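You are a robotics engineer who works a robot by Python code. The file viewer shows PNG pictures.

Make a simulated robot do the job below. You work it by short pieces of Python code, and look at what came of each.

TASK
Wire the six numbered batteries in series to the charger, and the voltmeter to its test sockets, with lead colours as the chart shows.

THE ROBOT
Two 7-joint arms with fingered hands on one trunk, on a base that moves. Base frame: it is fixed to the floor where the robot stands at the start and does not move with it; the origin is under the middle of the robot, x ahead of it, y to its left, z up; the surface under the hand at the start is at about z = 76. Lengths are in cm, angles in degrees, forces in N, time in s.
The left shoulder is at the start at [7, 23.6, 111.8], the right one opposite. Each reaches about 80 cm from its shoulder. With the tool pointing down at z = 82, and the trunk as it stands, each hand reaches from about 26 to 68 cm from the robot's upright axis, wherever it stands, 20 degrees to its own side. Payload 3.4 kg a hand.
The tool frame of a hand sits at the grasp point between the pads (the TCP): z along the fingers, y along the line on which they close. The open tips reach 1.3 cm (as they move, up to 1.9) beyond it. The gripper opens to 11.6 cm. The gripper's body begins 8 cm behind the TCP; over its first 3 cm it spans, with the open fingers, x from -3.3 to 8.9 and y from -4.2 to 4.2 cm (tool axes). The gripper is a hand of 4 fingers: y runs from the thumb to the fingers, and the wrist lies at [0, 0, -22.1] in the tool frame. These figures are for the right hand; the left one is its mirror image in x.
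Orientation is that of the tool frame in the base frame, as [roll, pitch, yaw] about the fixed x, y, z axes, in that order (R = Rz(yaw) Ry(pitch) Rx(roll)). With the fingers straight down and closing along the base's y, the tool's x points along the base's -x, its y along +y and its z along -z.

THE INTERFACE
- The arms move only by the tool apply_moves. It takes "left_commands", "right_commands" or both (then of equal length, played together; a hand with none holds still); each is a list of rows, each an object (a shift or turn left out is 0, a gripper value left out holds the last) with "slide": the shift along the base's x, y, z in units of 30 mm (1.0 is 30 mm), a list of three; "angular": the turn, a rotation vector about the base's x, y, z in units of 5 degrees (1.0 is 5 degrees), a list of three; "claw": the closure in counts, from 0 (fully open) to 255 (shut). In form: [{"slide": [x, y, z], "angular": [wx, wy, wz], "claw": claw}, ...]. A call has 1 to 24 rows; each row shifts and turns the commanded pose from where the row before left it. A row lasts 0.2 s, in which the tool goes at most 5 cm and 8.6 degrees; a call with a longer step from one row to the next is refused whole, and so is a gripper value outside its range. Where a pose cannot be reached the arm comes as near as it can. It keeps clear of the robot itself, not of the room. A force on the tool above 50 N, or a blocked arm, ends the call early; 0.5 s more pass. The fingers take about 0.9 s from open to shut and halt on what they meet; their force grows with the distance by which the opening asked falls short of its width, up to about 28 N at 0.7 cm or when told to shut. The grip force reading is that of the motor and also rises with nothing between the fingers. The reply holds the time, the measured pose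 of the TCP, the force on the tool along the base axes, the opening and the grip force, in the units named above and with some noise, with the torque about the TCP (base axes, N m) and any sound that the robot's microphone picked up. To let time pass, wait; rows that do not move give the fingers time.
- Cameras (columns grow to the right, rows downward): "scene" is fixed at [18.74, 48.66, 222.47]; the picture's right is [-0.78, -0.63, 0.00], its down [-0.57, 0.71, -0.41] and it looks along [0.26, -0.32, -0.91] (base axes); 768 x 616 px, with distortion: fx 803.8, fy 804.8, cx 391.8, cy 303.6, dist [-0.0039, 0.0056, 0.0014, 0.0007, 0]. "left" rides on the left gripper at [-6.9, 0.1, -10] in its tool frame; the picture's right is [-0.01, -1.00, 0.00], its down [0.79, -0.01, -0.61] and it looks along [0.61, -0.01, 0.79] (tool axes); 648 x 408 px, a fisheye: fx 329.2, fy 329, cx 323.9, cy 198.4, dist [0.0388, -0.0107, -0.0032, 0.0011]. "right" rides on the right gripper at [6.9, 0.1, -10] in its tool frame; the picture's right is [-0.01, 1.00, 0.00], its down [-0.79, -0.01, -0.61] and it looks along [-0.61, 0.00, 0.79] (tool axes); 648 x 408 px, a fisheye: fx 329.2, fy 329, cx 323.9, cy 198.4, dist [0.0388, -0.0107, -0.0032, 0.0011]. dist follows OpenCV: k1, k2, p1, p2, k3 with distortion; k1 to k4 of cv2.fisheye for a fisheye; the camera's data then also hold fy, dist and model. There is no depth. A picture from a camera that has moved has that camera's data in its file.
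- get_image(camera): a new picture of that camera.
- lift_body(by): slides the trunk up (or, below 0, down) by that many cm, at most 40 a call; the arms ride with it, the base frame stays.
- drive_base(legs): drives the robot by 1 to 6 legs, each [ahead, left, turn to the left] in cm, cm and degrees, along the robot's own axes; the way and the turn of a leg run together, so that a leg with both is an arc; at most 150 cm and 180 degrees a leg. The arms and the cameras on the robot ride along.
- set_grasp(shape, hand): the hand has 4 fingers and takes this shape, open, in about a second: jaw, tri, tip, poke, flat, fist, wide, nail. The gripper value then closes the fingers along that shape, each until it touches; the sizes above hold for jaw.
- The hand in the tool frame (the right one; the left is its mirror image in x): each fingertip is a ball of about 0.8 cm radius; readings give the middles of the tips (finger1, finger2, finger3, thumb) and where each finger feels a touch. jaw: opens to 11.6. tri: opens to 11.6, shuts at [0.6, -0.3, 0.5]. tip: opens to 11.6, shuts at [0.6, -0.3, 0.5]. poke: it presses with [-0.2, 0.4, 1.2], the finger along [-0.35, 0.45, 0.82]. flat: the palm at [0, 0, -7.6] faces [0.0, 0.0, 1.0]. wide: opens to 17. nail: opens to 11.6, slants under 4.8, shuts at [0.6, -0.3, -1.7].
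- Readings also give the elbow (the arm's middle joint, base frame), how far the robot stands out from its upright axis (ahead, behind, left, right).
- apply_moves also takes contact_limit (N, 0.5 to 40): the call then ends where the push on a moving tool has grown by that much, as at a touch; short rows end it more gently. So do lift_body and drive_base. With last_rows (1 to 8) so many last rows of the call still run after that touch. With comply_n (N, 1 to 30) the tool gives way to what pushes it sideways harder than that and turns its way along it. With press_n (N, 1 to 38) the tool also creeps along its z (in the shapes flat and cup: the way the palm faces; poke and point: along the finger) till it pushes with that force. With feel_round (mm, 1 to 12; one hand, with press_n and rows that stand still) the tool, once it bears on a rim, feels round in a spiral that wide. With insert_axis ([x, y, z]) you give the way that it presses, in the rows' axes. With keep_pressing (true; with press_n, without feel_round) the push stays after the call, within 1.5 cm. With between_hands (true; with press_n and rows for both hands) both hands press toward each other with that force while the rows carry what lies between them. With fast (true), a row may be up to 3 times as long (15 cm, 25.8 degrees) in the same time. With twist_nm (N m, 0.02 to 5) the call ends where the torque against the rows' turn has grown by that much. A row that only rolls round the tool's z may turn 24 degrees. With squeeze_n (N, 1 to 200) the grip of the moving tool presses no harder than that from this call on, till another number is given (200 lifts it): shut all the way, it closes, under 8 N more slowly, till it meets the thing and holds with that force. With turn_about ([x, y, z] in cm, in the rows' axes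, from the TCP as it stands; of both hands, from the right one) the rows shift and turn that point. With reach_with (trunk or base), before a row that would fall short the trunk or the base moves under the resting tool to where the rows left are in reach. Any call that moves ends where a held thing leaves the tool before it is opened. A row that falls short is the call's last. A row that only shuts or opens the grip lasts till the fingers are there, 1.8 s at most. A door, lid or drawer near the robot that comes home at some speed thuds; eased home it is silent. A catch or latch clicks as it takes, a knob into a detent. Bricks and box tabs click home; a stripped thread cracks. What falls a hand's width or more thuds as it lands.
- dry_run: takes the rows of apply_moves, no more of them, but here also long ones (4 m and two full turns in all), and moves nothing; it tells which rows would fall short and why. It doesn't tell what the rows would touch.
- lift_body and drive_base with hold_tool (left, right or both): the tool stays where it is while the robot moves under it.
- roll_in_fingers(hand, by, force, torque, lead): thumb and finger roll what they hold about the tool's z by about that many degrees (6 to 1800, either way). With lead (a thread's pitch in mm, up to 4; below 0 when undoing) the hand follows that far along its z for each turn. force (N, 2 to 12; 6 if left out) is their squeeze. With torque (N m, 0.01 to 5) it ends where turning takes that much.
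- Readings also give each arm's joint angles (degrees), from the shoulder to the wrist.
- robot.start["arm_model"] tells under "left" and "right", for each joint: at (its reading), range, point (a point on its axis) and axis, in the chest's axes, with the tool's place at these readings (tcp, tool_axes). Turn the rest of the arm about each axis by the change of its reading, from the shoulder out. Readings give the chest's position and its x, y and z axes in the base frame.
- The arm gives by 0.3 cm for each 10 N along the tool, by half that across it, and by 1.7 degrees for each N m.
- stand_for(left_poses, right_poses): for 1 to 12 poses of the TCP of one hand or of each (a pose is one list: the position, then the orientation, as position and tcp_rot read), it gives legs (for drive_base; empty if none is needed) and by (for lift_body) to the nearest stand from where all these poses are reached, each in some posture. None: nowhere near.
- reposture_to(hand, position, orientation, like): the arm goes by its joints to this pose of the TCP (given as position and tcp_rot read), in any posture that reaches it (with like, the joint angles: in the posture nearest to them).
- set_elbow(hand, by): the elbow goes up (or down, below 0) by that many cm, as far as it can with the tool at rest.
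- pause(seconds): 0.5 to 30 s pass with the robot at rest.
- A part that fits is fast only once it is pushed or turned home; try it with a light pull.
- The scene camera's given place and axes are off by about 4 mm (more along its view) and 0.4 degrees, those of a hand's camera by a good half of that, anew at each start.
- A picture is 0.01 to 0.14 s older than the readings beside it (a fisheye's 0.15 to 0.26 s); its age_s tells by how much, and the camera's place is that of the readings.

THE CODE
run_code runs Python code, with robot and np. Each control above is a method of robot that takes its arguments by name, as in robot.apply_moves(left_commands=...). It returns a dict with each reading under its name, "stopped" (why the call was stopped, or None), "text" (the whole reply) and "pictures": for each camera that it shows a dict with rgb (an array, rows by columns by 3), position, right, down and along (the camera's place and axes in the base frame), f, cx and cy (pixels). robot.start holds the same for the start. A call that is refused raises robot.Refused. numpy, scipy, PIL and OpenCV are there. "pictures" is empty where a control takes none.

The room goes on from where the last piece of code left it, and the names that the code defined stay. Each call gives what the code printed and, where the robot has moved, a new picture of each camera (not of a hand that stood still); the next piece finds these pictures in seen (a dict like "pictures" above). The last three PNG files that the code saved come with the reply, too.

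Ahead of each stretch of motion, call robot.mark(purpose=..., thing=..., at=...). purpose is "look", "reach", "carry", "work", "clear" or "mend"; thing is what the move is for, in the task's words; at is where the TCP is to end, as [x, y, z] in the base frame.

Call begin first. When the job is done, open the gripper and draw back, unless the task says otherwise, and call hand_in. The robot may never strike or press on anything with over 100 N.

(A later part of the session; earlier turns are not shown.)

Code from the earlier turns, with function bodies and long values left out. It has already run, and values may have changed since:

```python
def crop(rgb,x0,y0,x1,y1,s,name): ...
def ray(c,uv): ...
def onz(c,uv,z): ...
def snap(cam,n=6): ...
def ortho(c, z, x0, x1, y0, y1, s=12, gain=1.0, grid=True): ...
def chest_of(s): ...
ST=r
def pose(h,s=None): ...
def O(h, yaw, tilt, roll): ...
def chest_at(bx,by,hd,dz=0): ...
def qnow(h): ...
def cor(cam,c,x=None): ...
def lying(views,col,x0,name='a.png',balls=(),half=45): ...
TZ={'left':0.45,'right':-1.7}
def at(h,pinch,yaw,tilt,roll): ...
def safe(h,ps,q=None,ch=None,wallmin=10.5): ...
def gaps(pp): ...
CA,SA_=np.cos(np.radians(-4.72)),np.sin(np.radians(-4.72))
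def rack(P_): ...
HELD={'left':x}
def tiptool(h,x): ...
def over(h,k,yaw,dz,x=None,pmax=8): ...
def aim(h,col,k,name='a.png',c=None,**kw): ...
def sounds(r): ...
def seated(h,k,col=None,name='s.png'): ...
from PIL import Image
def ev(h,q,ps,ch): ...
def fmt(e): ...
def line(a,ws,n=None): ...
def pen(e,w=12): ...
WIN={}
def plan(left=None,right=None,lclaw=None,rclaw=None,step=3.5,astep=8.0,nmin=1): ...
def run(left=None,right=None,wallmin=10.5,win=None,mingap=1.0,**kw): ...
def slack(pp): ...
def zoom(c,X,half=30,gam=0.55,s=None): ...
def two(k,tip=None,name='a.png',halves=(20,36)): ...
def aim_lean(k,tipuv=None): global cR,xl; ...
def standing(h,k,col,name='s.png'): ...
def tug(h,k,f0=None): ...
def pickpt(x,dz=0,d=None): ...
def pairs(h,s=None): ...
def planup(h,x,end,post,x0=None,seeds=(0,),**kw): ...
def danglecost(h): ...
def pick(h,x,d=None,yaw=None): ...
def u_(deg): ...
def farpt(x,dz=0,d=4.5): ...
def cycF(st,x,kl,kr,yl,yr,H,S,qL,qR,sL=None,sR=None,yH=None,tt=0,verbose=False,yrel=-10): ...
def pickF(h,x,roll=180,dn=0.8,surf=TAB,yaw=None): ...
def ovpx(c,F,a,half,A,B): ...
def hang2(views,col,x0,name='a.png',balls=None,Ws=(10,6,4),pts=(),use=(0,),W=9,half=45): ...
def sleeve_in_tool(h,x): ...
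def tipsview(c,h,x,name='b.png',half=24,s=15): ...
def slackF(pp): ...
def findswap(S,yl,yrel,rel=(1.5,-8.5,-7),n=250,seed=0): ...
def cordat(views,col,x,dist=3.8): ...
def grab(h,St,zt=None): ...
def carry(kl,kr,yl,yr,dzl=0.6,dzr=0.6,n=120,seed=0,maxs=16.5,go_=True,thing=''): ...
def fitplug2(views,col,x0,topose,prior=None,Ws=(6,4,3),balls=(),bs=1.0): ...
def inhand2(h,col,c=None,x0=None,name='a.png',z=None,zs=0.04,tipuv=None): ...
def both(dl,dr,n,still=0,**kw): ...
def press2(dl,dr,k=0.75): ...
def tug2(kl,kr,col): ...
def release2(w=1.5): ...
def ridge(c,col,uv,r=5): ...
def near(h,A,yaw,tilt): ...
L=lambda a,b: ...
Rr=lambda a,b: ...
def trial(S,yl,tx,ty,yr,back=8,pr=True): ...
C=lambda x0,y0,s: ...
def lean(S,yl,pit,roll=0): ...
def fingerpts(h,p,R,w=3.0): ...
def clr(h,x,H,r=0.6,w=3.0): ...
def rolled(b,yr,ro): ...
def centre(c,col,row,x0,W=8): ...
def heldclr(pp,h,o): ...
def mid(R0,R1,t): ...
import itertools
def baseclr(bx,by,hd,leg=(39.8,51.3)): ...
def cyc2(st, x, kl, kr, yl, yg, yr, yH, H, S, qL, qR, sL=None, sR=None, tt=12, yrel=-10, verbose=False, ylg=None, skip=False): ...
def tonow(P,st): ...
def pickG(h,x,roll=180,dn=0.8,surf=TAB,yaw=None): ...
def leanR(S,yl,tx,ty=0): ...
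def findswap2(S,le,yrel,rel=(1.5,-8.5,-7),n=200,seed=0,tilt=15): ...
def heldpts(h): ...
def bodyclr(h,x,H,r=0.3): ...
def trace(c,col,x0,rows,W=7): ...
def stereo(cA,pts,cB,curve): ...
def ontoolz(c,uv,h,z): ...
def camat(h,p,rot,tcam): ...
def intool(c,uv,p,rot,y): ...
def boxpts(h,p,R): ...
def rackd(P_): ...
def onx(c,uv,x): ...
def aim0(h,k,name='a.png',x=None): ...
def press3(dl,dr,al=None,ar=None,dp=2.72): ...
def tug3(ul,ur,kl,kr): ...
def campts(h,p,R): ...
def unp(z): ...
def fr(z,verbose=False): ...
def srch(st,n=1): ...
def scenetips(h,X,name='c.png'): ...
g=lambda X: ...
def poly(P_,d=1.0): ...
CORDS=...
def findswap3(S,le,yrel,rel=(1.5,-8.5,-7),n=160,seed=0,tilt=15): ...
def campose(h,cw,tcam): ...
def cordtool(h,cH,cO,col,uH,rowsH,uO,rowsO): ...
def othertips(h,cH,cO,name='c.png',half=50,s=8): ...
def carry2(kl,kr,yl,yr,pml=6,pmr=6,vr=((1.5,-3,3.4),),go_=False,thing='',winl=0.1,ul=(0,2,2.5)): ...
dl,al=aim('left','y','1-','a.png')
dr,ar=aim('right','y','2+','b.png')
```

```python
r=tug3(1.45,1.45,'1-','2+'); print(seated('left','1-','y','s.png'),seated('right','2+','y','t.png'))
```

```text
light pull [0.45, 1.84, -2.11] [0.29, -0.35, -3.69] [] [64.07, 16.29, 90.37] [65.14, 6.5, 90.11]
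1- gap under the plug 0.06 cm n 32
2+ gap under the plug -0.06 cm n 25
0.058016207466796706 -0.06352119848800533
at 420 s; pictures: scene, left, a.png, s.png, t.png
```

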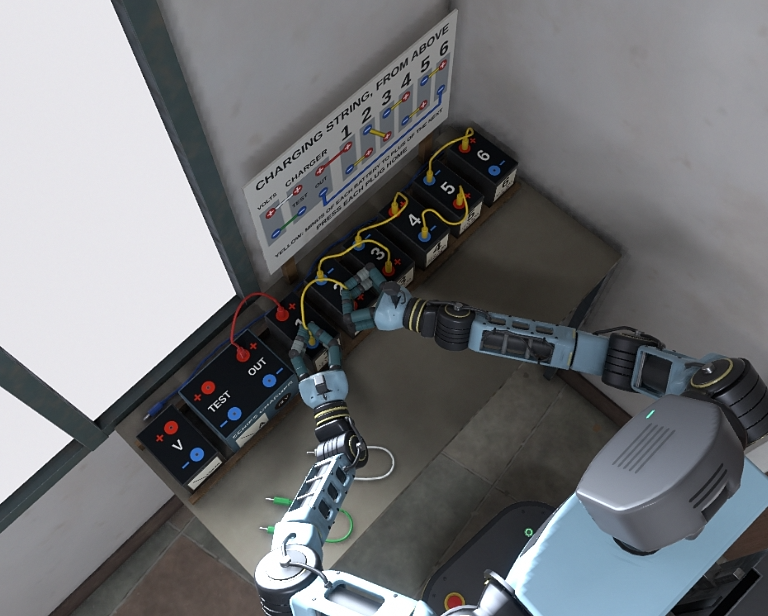

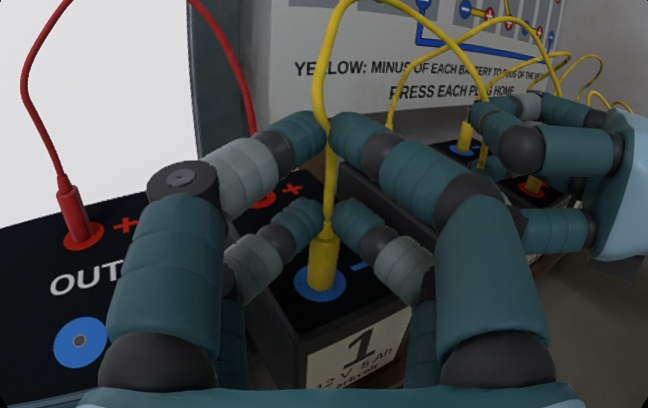

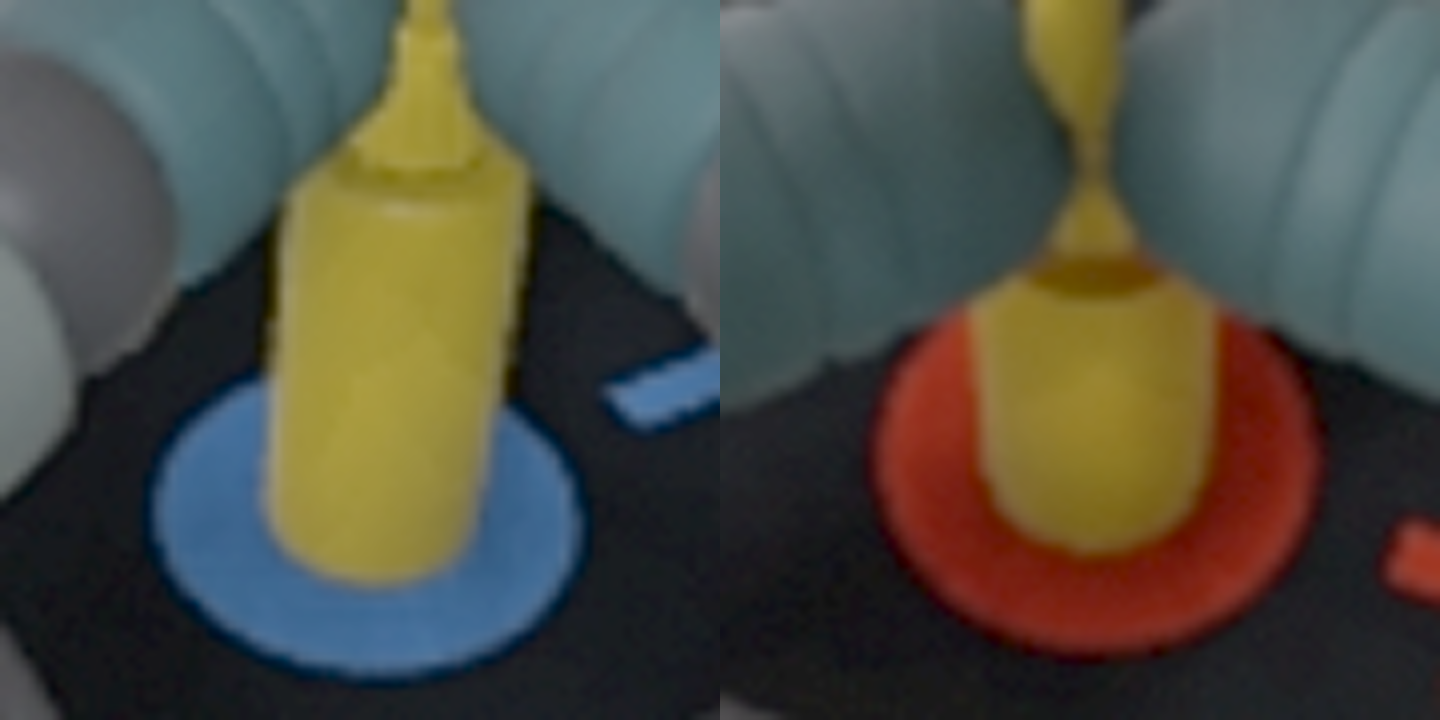

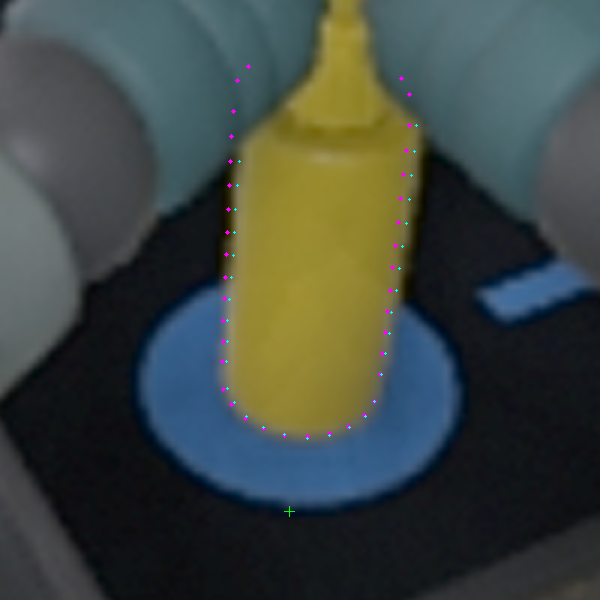

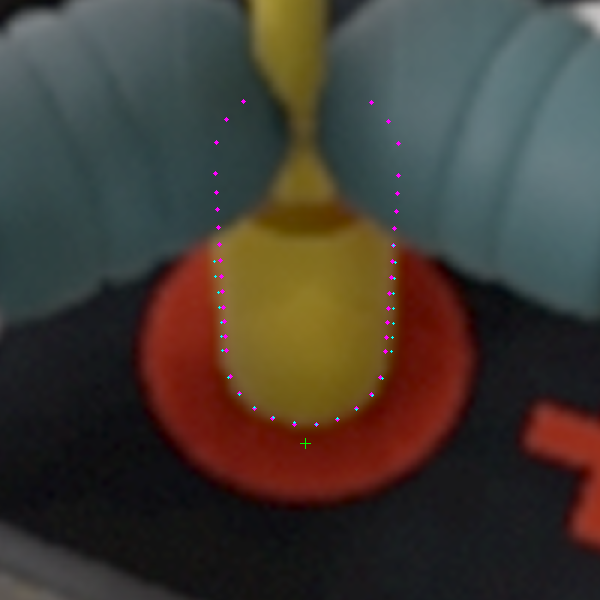

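```python
robot.mark(purpose='clear',thing='yellow lead in 1 minus and 2 plus',at=(pose('left')[0]-9.5*pose('left')[1][:,2]).round(1).tolist())
r=release2(); print(sounds(r))
cs=cor('scene',snap('scene',16)); g_=(255*(cs['rgb']/255.)**0.6).astype(np.uint8)
crop(g_,100,290,300,480,6,'a.png'); crop(g_,250,110,490,320,5,'b.png'); Image.fromarray(ortho(cs,76.4,62,92,-45,58,s=16,gain=1.7)).save('c.png')
```

```text
[]
at 422 s; pictures: scene, right, left, a.png, b.png, c.png
```

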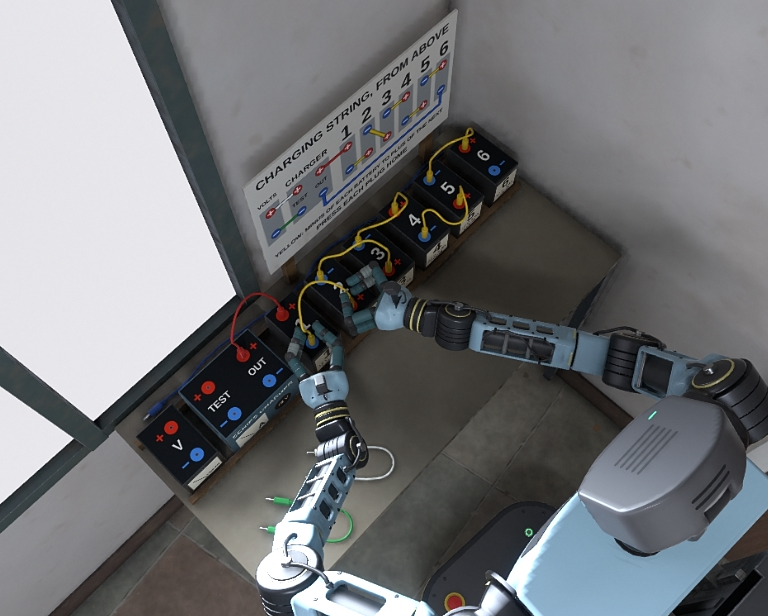

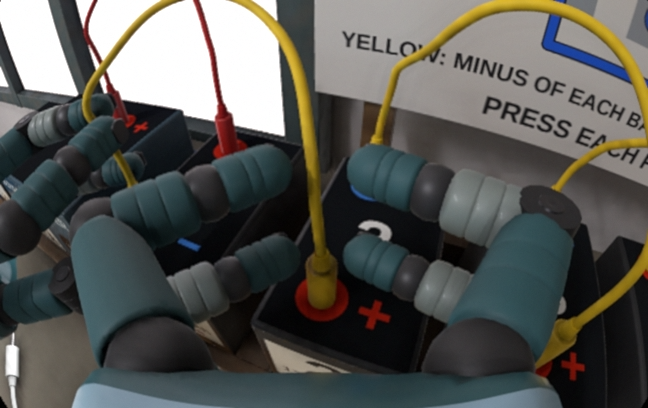

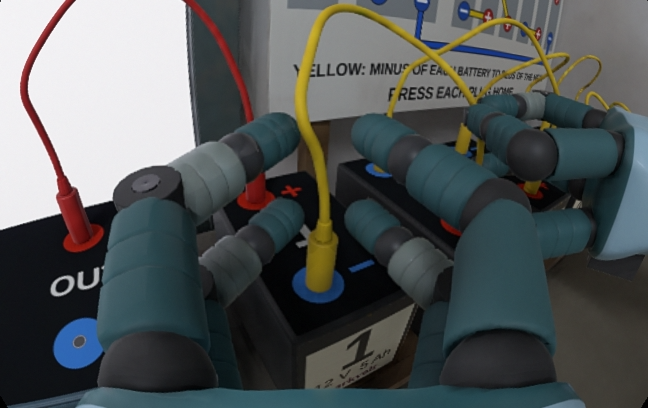

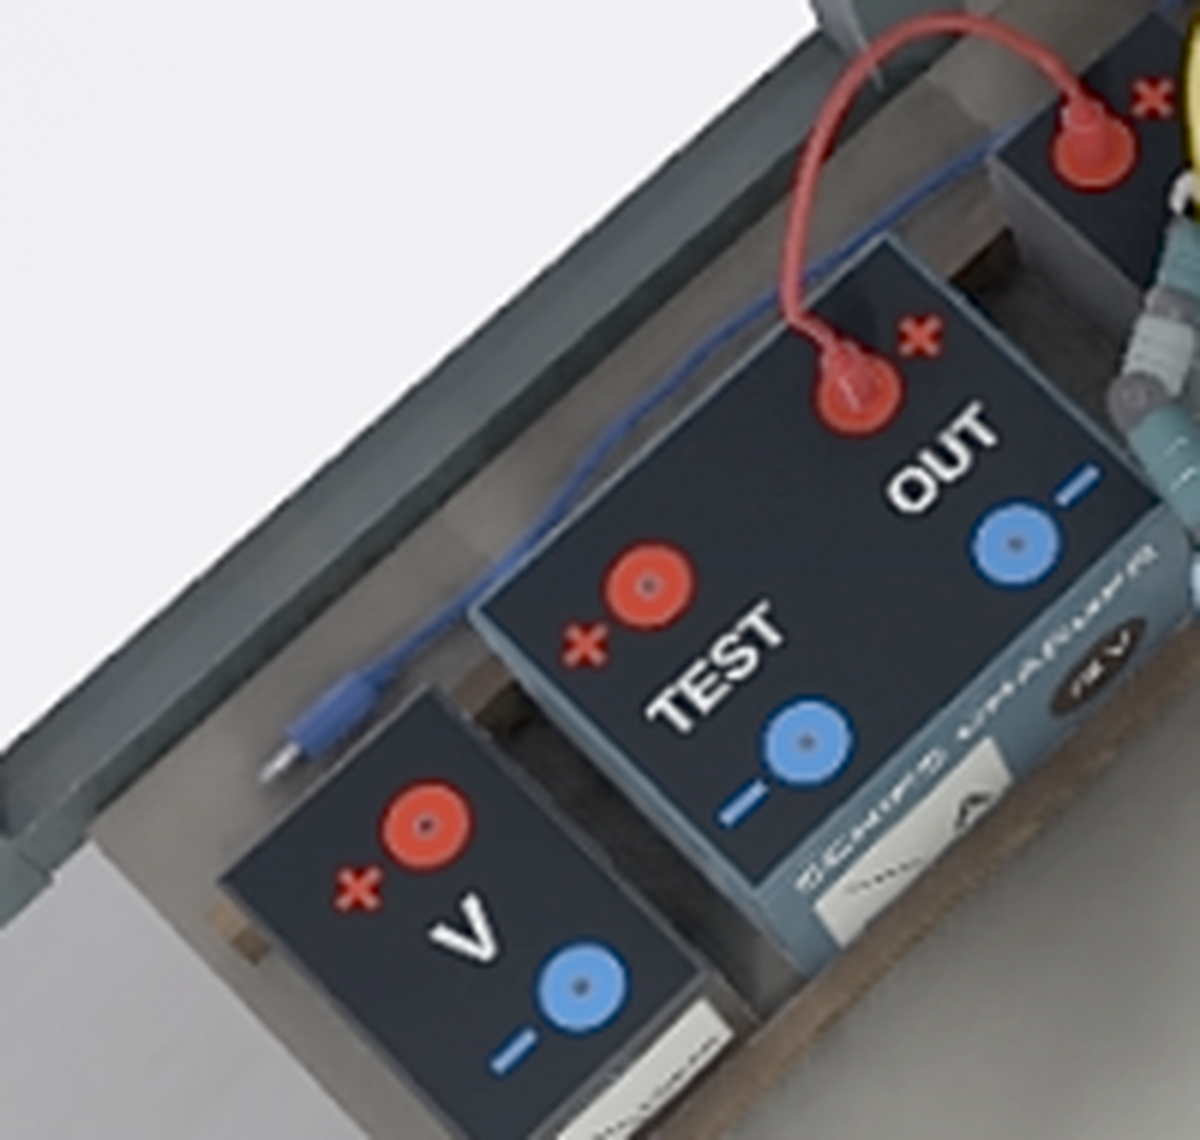

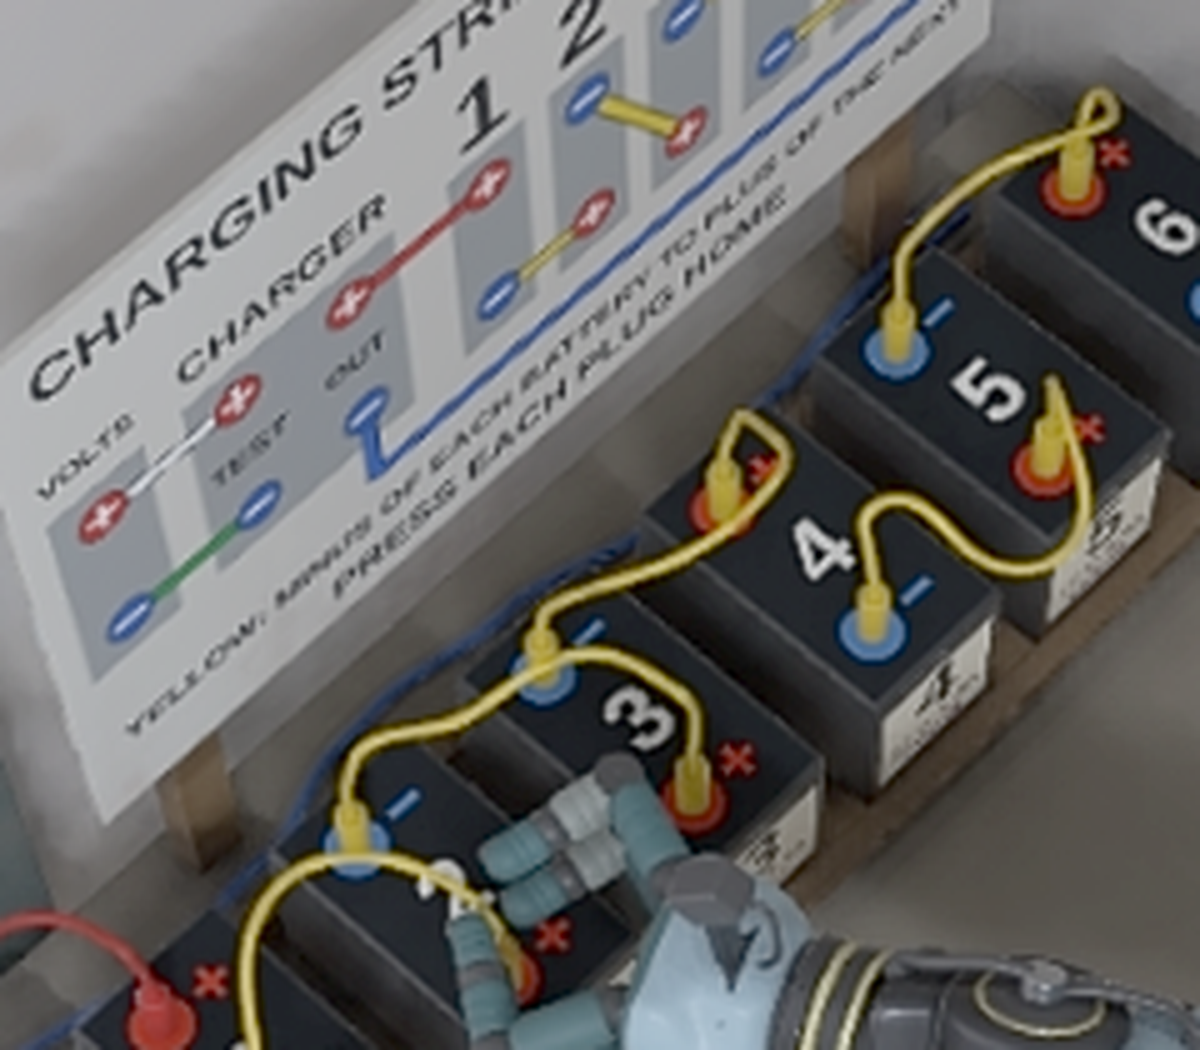

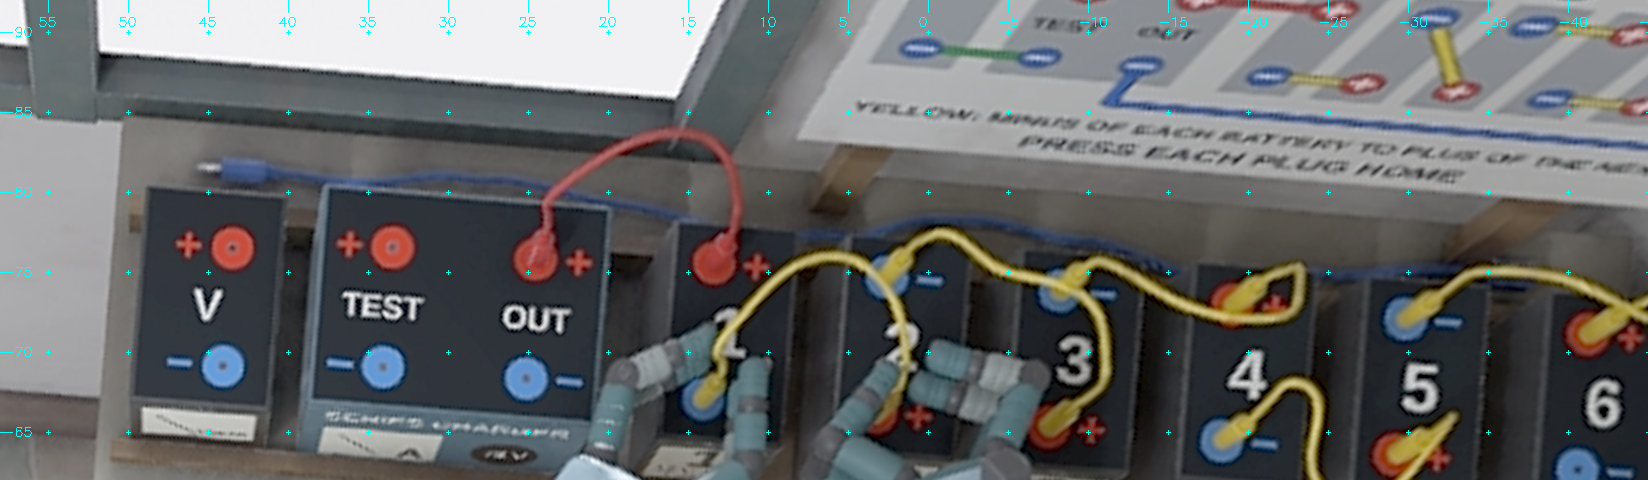

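```python
cL=cor('left',snap('left',4)); cR=cor('right',snap('right',4))
def edgepts(c,rows,x0,x1):
    G=c['rgb'].astype(float).mean(2); out=[]
    for r_ in rows:
        a=G[r_,x0(r_):x1(r_)]; th=(a[:3].mean()+a.min())/2; i=np.argmax(a<th); out.append([x0(r_)+i-1+(a[i-1]-th)/(a[i-1]-a[i]),r_])
    return np.array(out)
def vline(obs):
    A=[];b=[]
    for c,U in obs:
        D=np.array([ray(c,u) for u in U]); az=np.arctan2(D[:,1],D[:,0]); print(np.degrees(az).round(2)); m=az.mean(); n=np.array([-np.sin(m),np.cos(m)]); A.append(n); b.append(n@c['position'][:2])
    return np.linalg.lstsq(np.array(A),np.array(b),rcond=None)
Us=edgepts(cs,range(20,290,50),lambda r:int(95+r*0.43),lambda r:int(135+r*0.43)); Ul=edgepts(cL,range(20,130,25),lambda r:170,lambda r:215); Ur=edgepts(cR,range(10,120,25),lambda r:255,lambda r:300)
print(vline([(cs,Us),(cL,Ul),(cR,Ur)]))
crop(g_,0,380,220,616,5,'a.png')
for uv in [(60,602),(120,553),(180,503)]: print(onz(cs,np.array(uv,float),0))
```

```text
[-26.07 -26.07 -26.08 -26.05 -26.1  -26.06]
[-12.37 -12.36 -12.3  -12.34 -12.34]
[24.68 25.13 24.75 24.72 24.74]
(array([84.13, 16.52]), array([0.03]), np.int32(2), array([1.61, 0.63]))
[95.93 91.96  0.  ]
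[92.71 73.63  0.  ]
[89.53 54.2  -0.  ]
at 422 s; pictures: a.png
```

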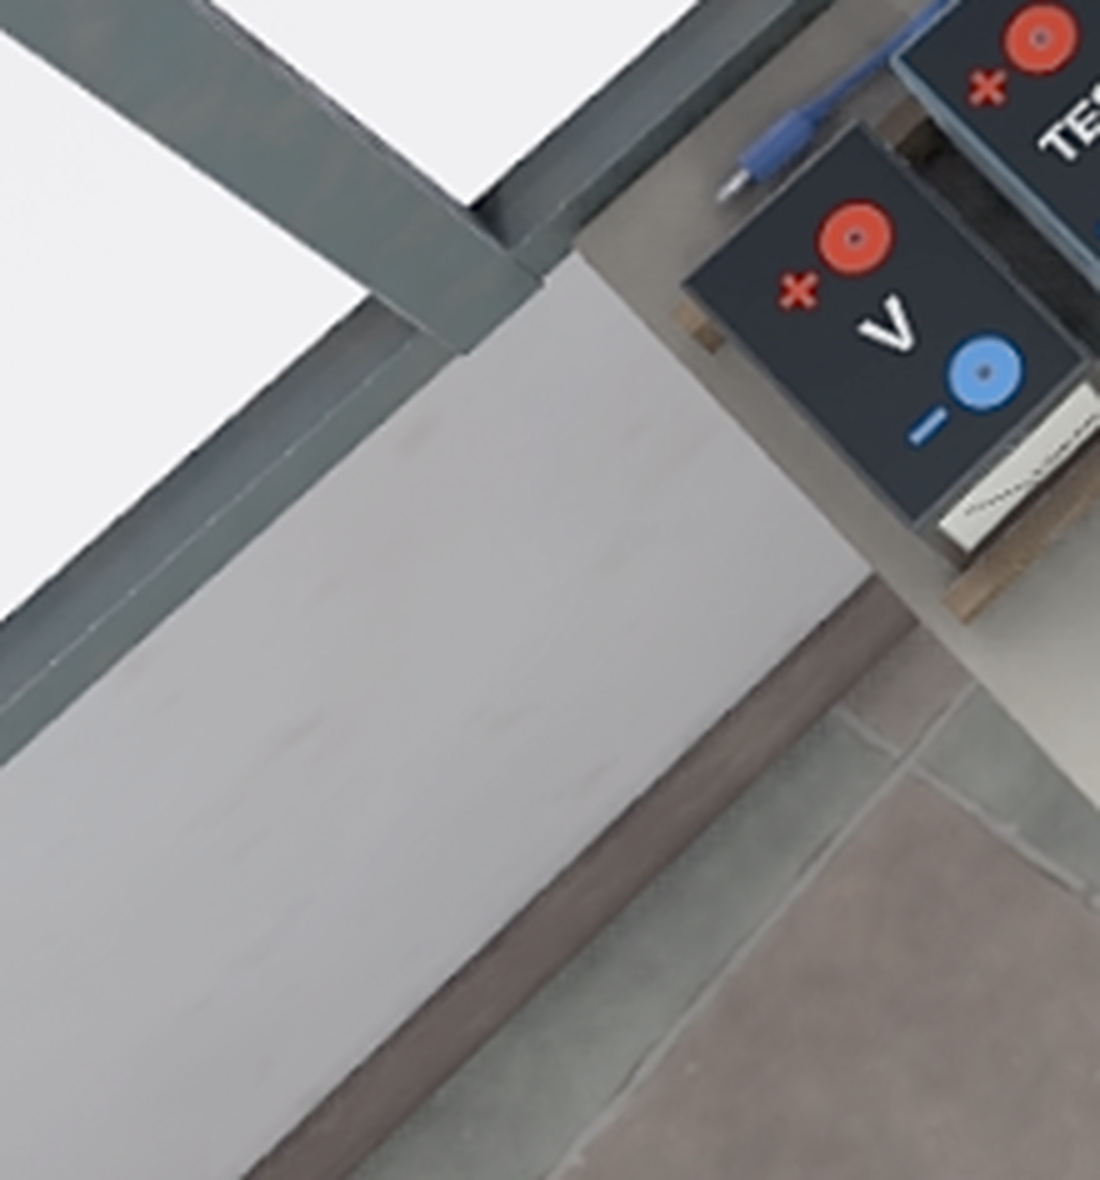

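```python
print('scene+left',vline([(cs,Us),(cL,Ul)])[0])
print(cs['position'],cL['position'],cR['position'])
for uv in [(915,620),(650,880),(350,1180)]: X=onz(cs,C(0,380,5)(*uv),0); print('floor line',X,rack(X[None]))
print('table corner',rack(onz(cs,C(0,380,5)(578,250),76.05)[None]),'left edge',rack(onz(cs,C(0,380,5)(1000,712),76.05)[None]))
print('voltmeter top corners',[rack(onz(cs,C(0,380,5)(*uv),84)[None]).round(1).tolist() for uv in [(682,285),(858,122),(1093,357),(915,528)]])
print('charger top corners',[rack(onz(cs,C(100,290,6)(*uv),86)[None]).round(1).tolist() for uv in [(470,610),(885,235),(760,893)]])
print('strip end',[rack(onz(cs,C(0,380,5)(*uv),77.5)[None]).round(1).tolist() for uv in [(673,315),(692,335)]], [rack(onz(cs,C(0,380,5)(*uv),76.05)[None]).round(1).tolist() for uv in [(713,353)]])
crop((255*(cL['rgb']/255.)**0.5).astype(np.uint8),150,0,350,220,5,'a.png'); crop((255*(cR['rgb']/255.)**0.5).astype(np.uint8),0,0,400,220,4,'b.png')
xb=lying([cs],'b',[81.3,44,87],name='c.png'); print(rack(np.array([[xb[0],xb[1],76.65]])))
```

```text
[-26.07 -26.07 -26.08 -26.05 -26.1  -26.06]
[-12.37 -12.36 -12.3  -12.34 -12.34]
scene+left [85.1  16.17]
[ 18.5   48.75 223.06] [55.83 22.57 96.25] [56.42  3.76 98.48]
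floor line [88.86 53.87  0.  ] [[84.12 61.    0.  ]]
floor line [90.22 72.48  0.  ] [[83.95 79.66  0.  ]]
floor line [91.48 92.62  0.  ] [[83.55 99.84  0.  ]]
table corner [[80.02 57.11 76.05]] left edge [[55.67 57.3  76.05]]
voltmeter top corners [[[72.8, 55.0, 84.0]], [[72.9, 46.8, 84.0]], [[60.3, 46.7, 84.0]], [[60.3, 54.9, 84.0]]]
charger top corners [[[73.0, 44.5, 86.0]], [[72.9, 27.9, 86.0]], [[60.3, 44.3, 86.0]]]
strip end [[[74.9, 56.2, 77.5]], [[73.8, 56.2, 77.5]]] [[[73.3, 56.1, 76.0]]]
plug face [81.42 44.2  76.65] heading 85.1 n [38] rms 0.11
[[77.5  50.75 76.65]]
at 422 s; pictures: a.png, b.png, c.png
```

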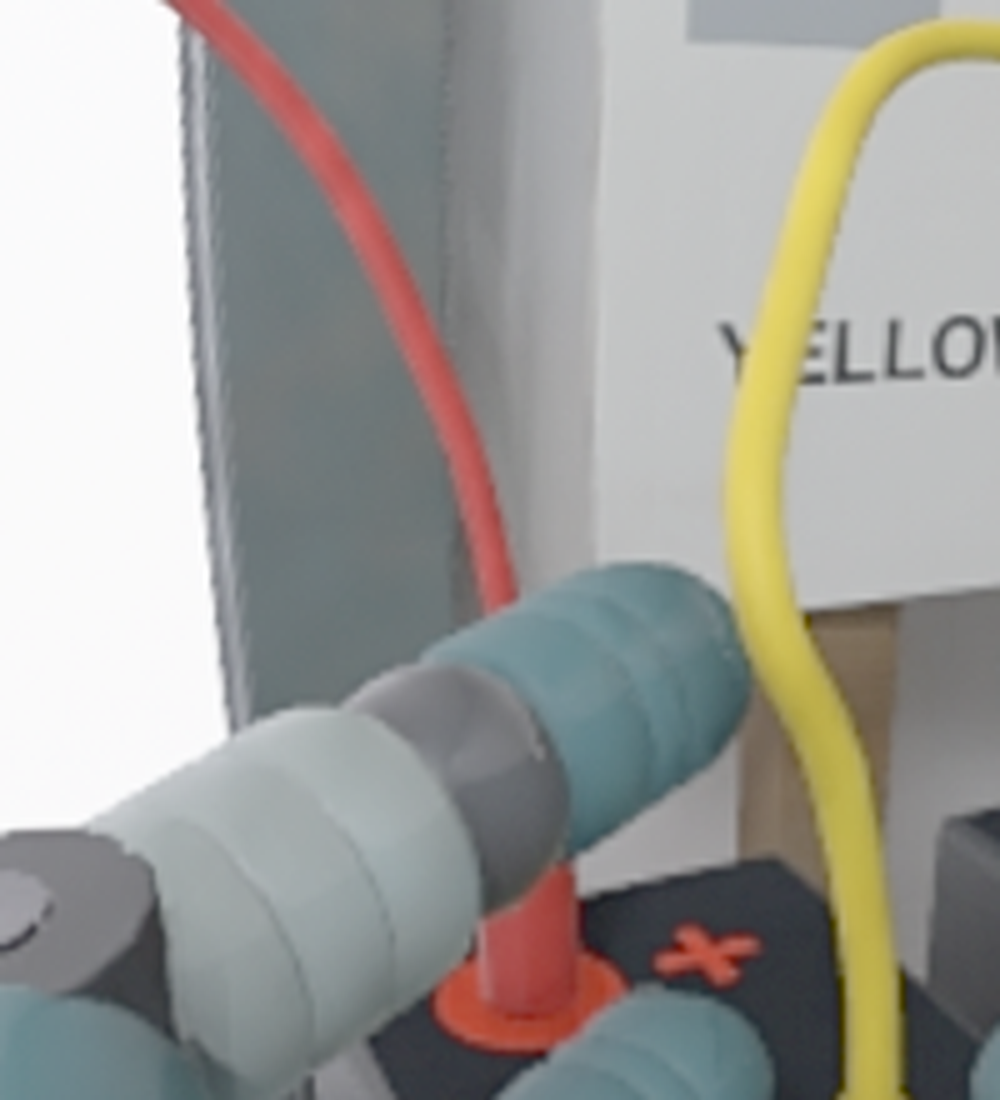

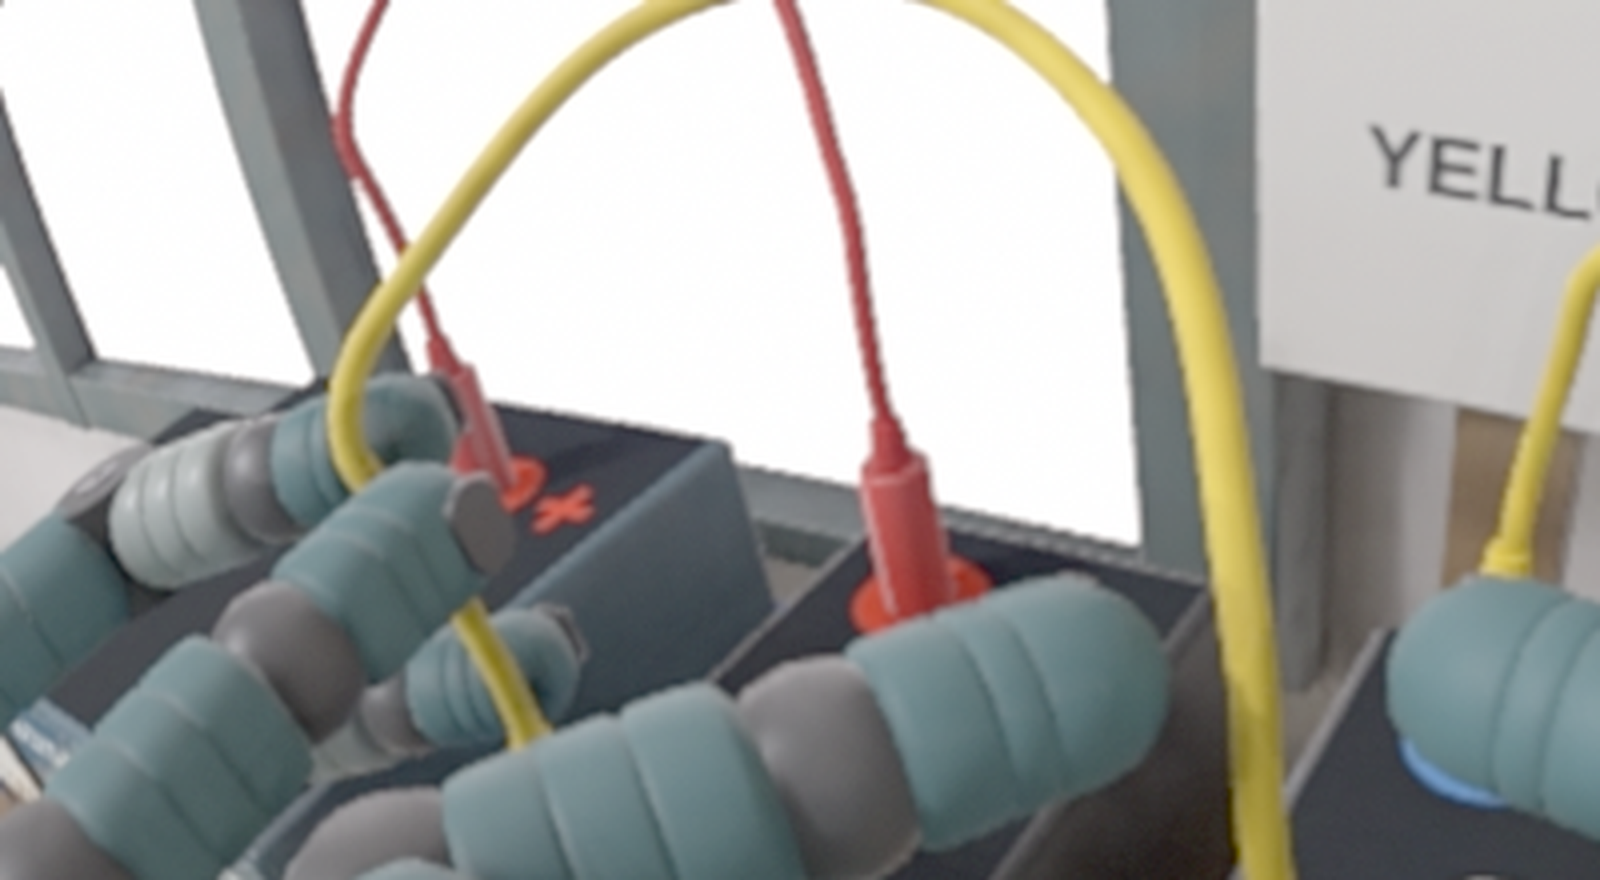

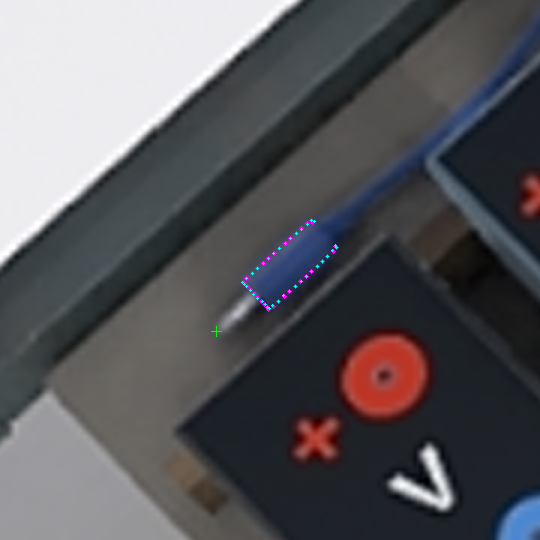

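```python
def hline(obs):
    A=[];b=[]
    for c,U in obs:
        D=rack(np.array([ray(c,np.array(u,float)) for u in U])); el=np.arctan2(D[:,2],D[:,0]); print('  ',np.degrees(el).round(2)); m=el.mean(); n=np.array([-np.sin(m),np.cos(m)]); A.append(n); b.append(n@rack(c['position'])[0,[0,2]])
    return np.linalg.lstsq(np.array(A),np.array(b),rcond=None)[0]
c4=C(0,0,4); s6=C(100,290,6)
print('glass/rail',hline([(cR,[c4(740,463),c4(850,488),c4(1000,518),c4(1130,546),c4(200,372)]),(cs,[s6(100,665),s6(400,400),s6(700,140)])]))
print('rail top front',hline([(cR,[c4(765,522),c4(840,539),c4(110,392)]),(cs,[s6(200,700),s6(500,442),s6(800,180)])]))
print('rail bottom front',hline([(cR,[c4(775,556),c4(820,565),c4(110,428)]),(cs,[s6(200,742),s6(500,478),s6(750,262)])]))
im=g_.copy(); crop(im,100,370,190,450,12,'a.png'); crop((255*(cR['rgb']/255.)**0.5).astype(np.uint8),170,105,230,160,16,'b.png')
```

```text
[-37.91 -38.05 -37.95 -37.9  -38.18]
   [-64.56 -64.57 -64.62]
glass/rail [84.1  76.47]
   [-40.8  -40.78 -41.4 ]
   [-65.59 -65.68 -65.74]
rail top front [80.37 77.23]
   [-42.47 -42.36 -44.8 ]
   [-65.94 -65.99 -66.06]
rail bottom front [79.97 75.88]
at 422 s; pictures: a.png, b.png
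```

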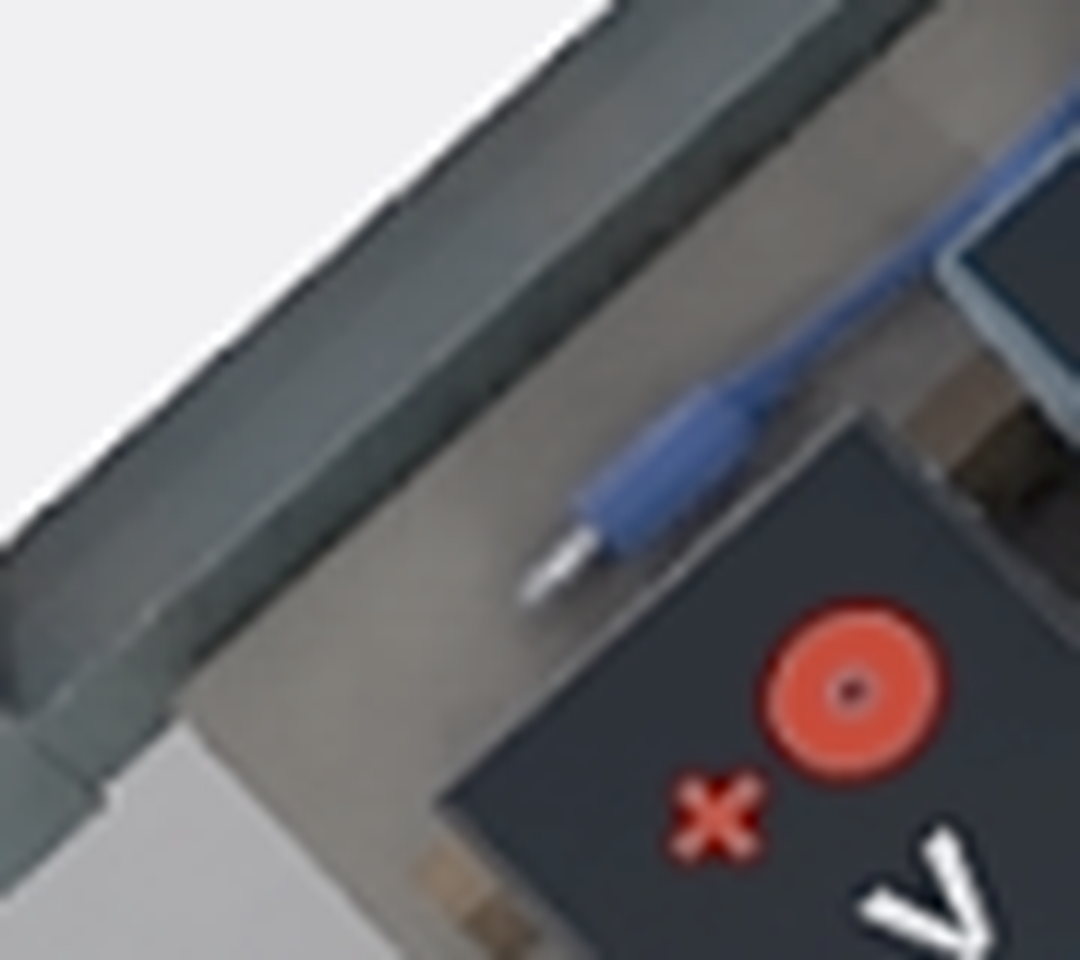

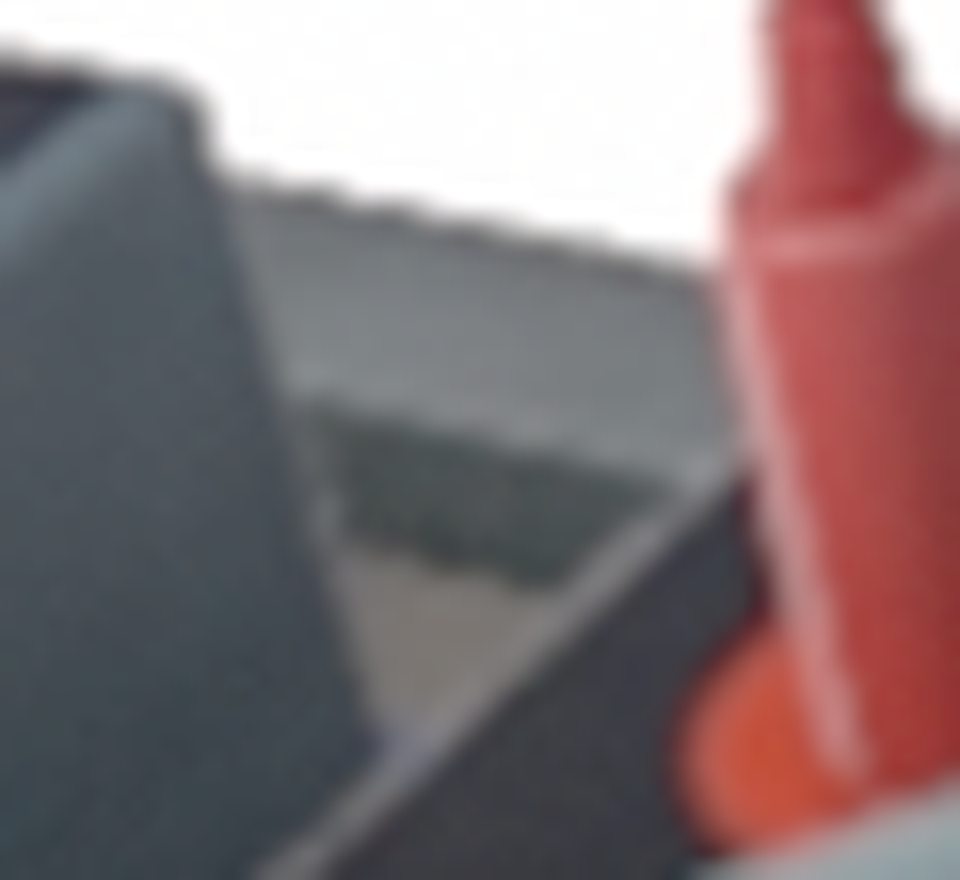

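```python
def unrack(Q): Q=np.array(Q,float); return np.array([Q[0]*CA-Q[1]*SA_,Q[0]*SA_+Q[1]*CA,Q[2]])
RA_=np.degrees(np.arctan2(SA_,CA)); print(RA_,TZ)
print(np.round(O('left',-90+RA_,0,180),2),np.round(O('left',RA_,0,90),2))
def Lpose(Q,tilt,yaw=0,roll=90): return at('left',unrack(Q),RA_+yaw,tilt,roll)
pL,RL=pose('left'); pR,RR=pose('right'); qL0,qR0=qnow('left'),qnow('right')
def evalstand(st,dz,dz2,verbose=False):
    ch0=chest_of(ST); hov=tonow(Lpose([74,47.3,103],12),st)
    w=[(pL-RL[:,2]*5+[0,0,0.6],RL),(pL-RL[:,2]*10+[0,0,4],mid(RL,hov[1],0.15)),hov]
    e0=ev('left',qL0,line((pL,RL),w),ch0); ch=chest_at(*st,dz)
    e1=ev('left',e0['q'],line(Lpose([74,47.3,103],12),[Lpose([77.8,47.3,92],0),Lpose([77.8,47.3,76.8],0)]),ch)
    e2=ev('left',e1['q'],line(Lpose([77.8,47.3,76.8],0),[Lpose([77.8,47.3,90],0),Lpose([76,50,105],30),Lpose([75,52,125],70),Lpose([75,52,166-(dz2-dz)],105)]),ch)
    if verbose: print(' ',fmt(e0),'\n ',fmt(e1),'\n ',fmt(e2))
    return sum(pen(e)+max(0,e['dq']-16) for e in (e0,e1,e2))+max(0,3-baseclr(*st))*20
res=[]
for bx,by,hd in itertools.product((16,20,24),(14,19,24),(-25,-12,0,12)):
    if baseclr(bx,by,hd)>2.5: res.append((round(evalstand((bx,by,hd),8,28)),bx,by,hd,round(baseclr(bx,by,hd),1)))
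res.sort(); print(res[:12]); 
for r_ in res[:3]: evalstand(r_[1:4],8,28,True)
```

```text
-4.72 {'left': 0.45, 'right': -1.72}
[[ 0.08  1.    0.  ]
 [ 1.   -0.08  0.  ]
 [ 0.    0.   -1.  ]] [[ 0.08  1.    0.  ]
 [ 1.   -0.08  0.  ]
 [ 0.    0.   -1.  ]]
[(669, 20, 14, 0, 10.8), (739, 24, 14, 0, 10.6), (778, 20, 19, 0, 5.9), (815, 24, 19, 12, 2.7), (832, 24, 19, 0, 5.6), (898, 24, 14, 12, 7.7), (1018, 16, 19, -25, 12.6), (1022, 16, 14, -12, 14.7), (1079, 16, 19, -12, 9.8), (1090, 16, 24, -25, 8.1), (1133, 20, 19, -12, 9.0), (1134, 16, 14, -25, 17.2)]
  q [ 128   39 -137   87  -65   63 -151] elb [ 33.  54. 132.] zmin 108 wall 95.6 margin 3 err 3.2 dq 114 
  q [  68   18  -84   29 -101   71 -171] elb [ 52.  43. 110.] zmin 110 wall 87.6 margin 1 err 1.3 dq 49 
  q [  96   72  -57  112 -145   42 -125] elb [ 38.  63. 123.] zmin 111 wall 90.4 margin 4 err 0.0 dq 14
  q [ 135   44 -140   99  -68   62 -145] elb [ 31.  57. 133.] zmin 108 wall 95.6 margin 2 err 6.2 dq 58 
  q [  88   23 -137   55  -59   52 -163] elb [ 57.  46. 117.] zmin 117 wall 91.2 margin 8 err 0.0 dq 9 
  q [ 167   75 -133  120 -146   37 -104] elb [ 35.  63. 128.] zmin 120 wall 92.3 margin 0 err 0.0 dq 12
  q [ 129   31 -137   87  -61   61 -146] elb [ 34.  51. 134.] zmin 108 wall 94.2 margin 1 err 6.3 dq 61 
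  q [  78    6 -133   24  -52   62 -172] elb [ 53.  43. 112.] zmin 112 wall 87.9 margin 0 err 0.0 dq 13 
  q [ 161   60 -132  114 -156   39  -86] elb [ 34.  65. 134.] zmin 116 wall 90.4 margin 0 err 0.0 dq 15
at 422 s; pictures: none, as the robot has not moved
```

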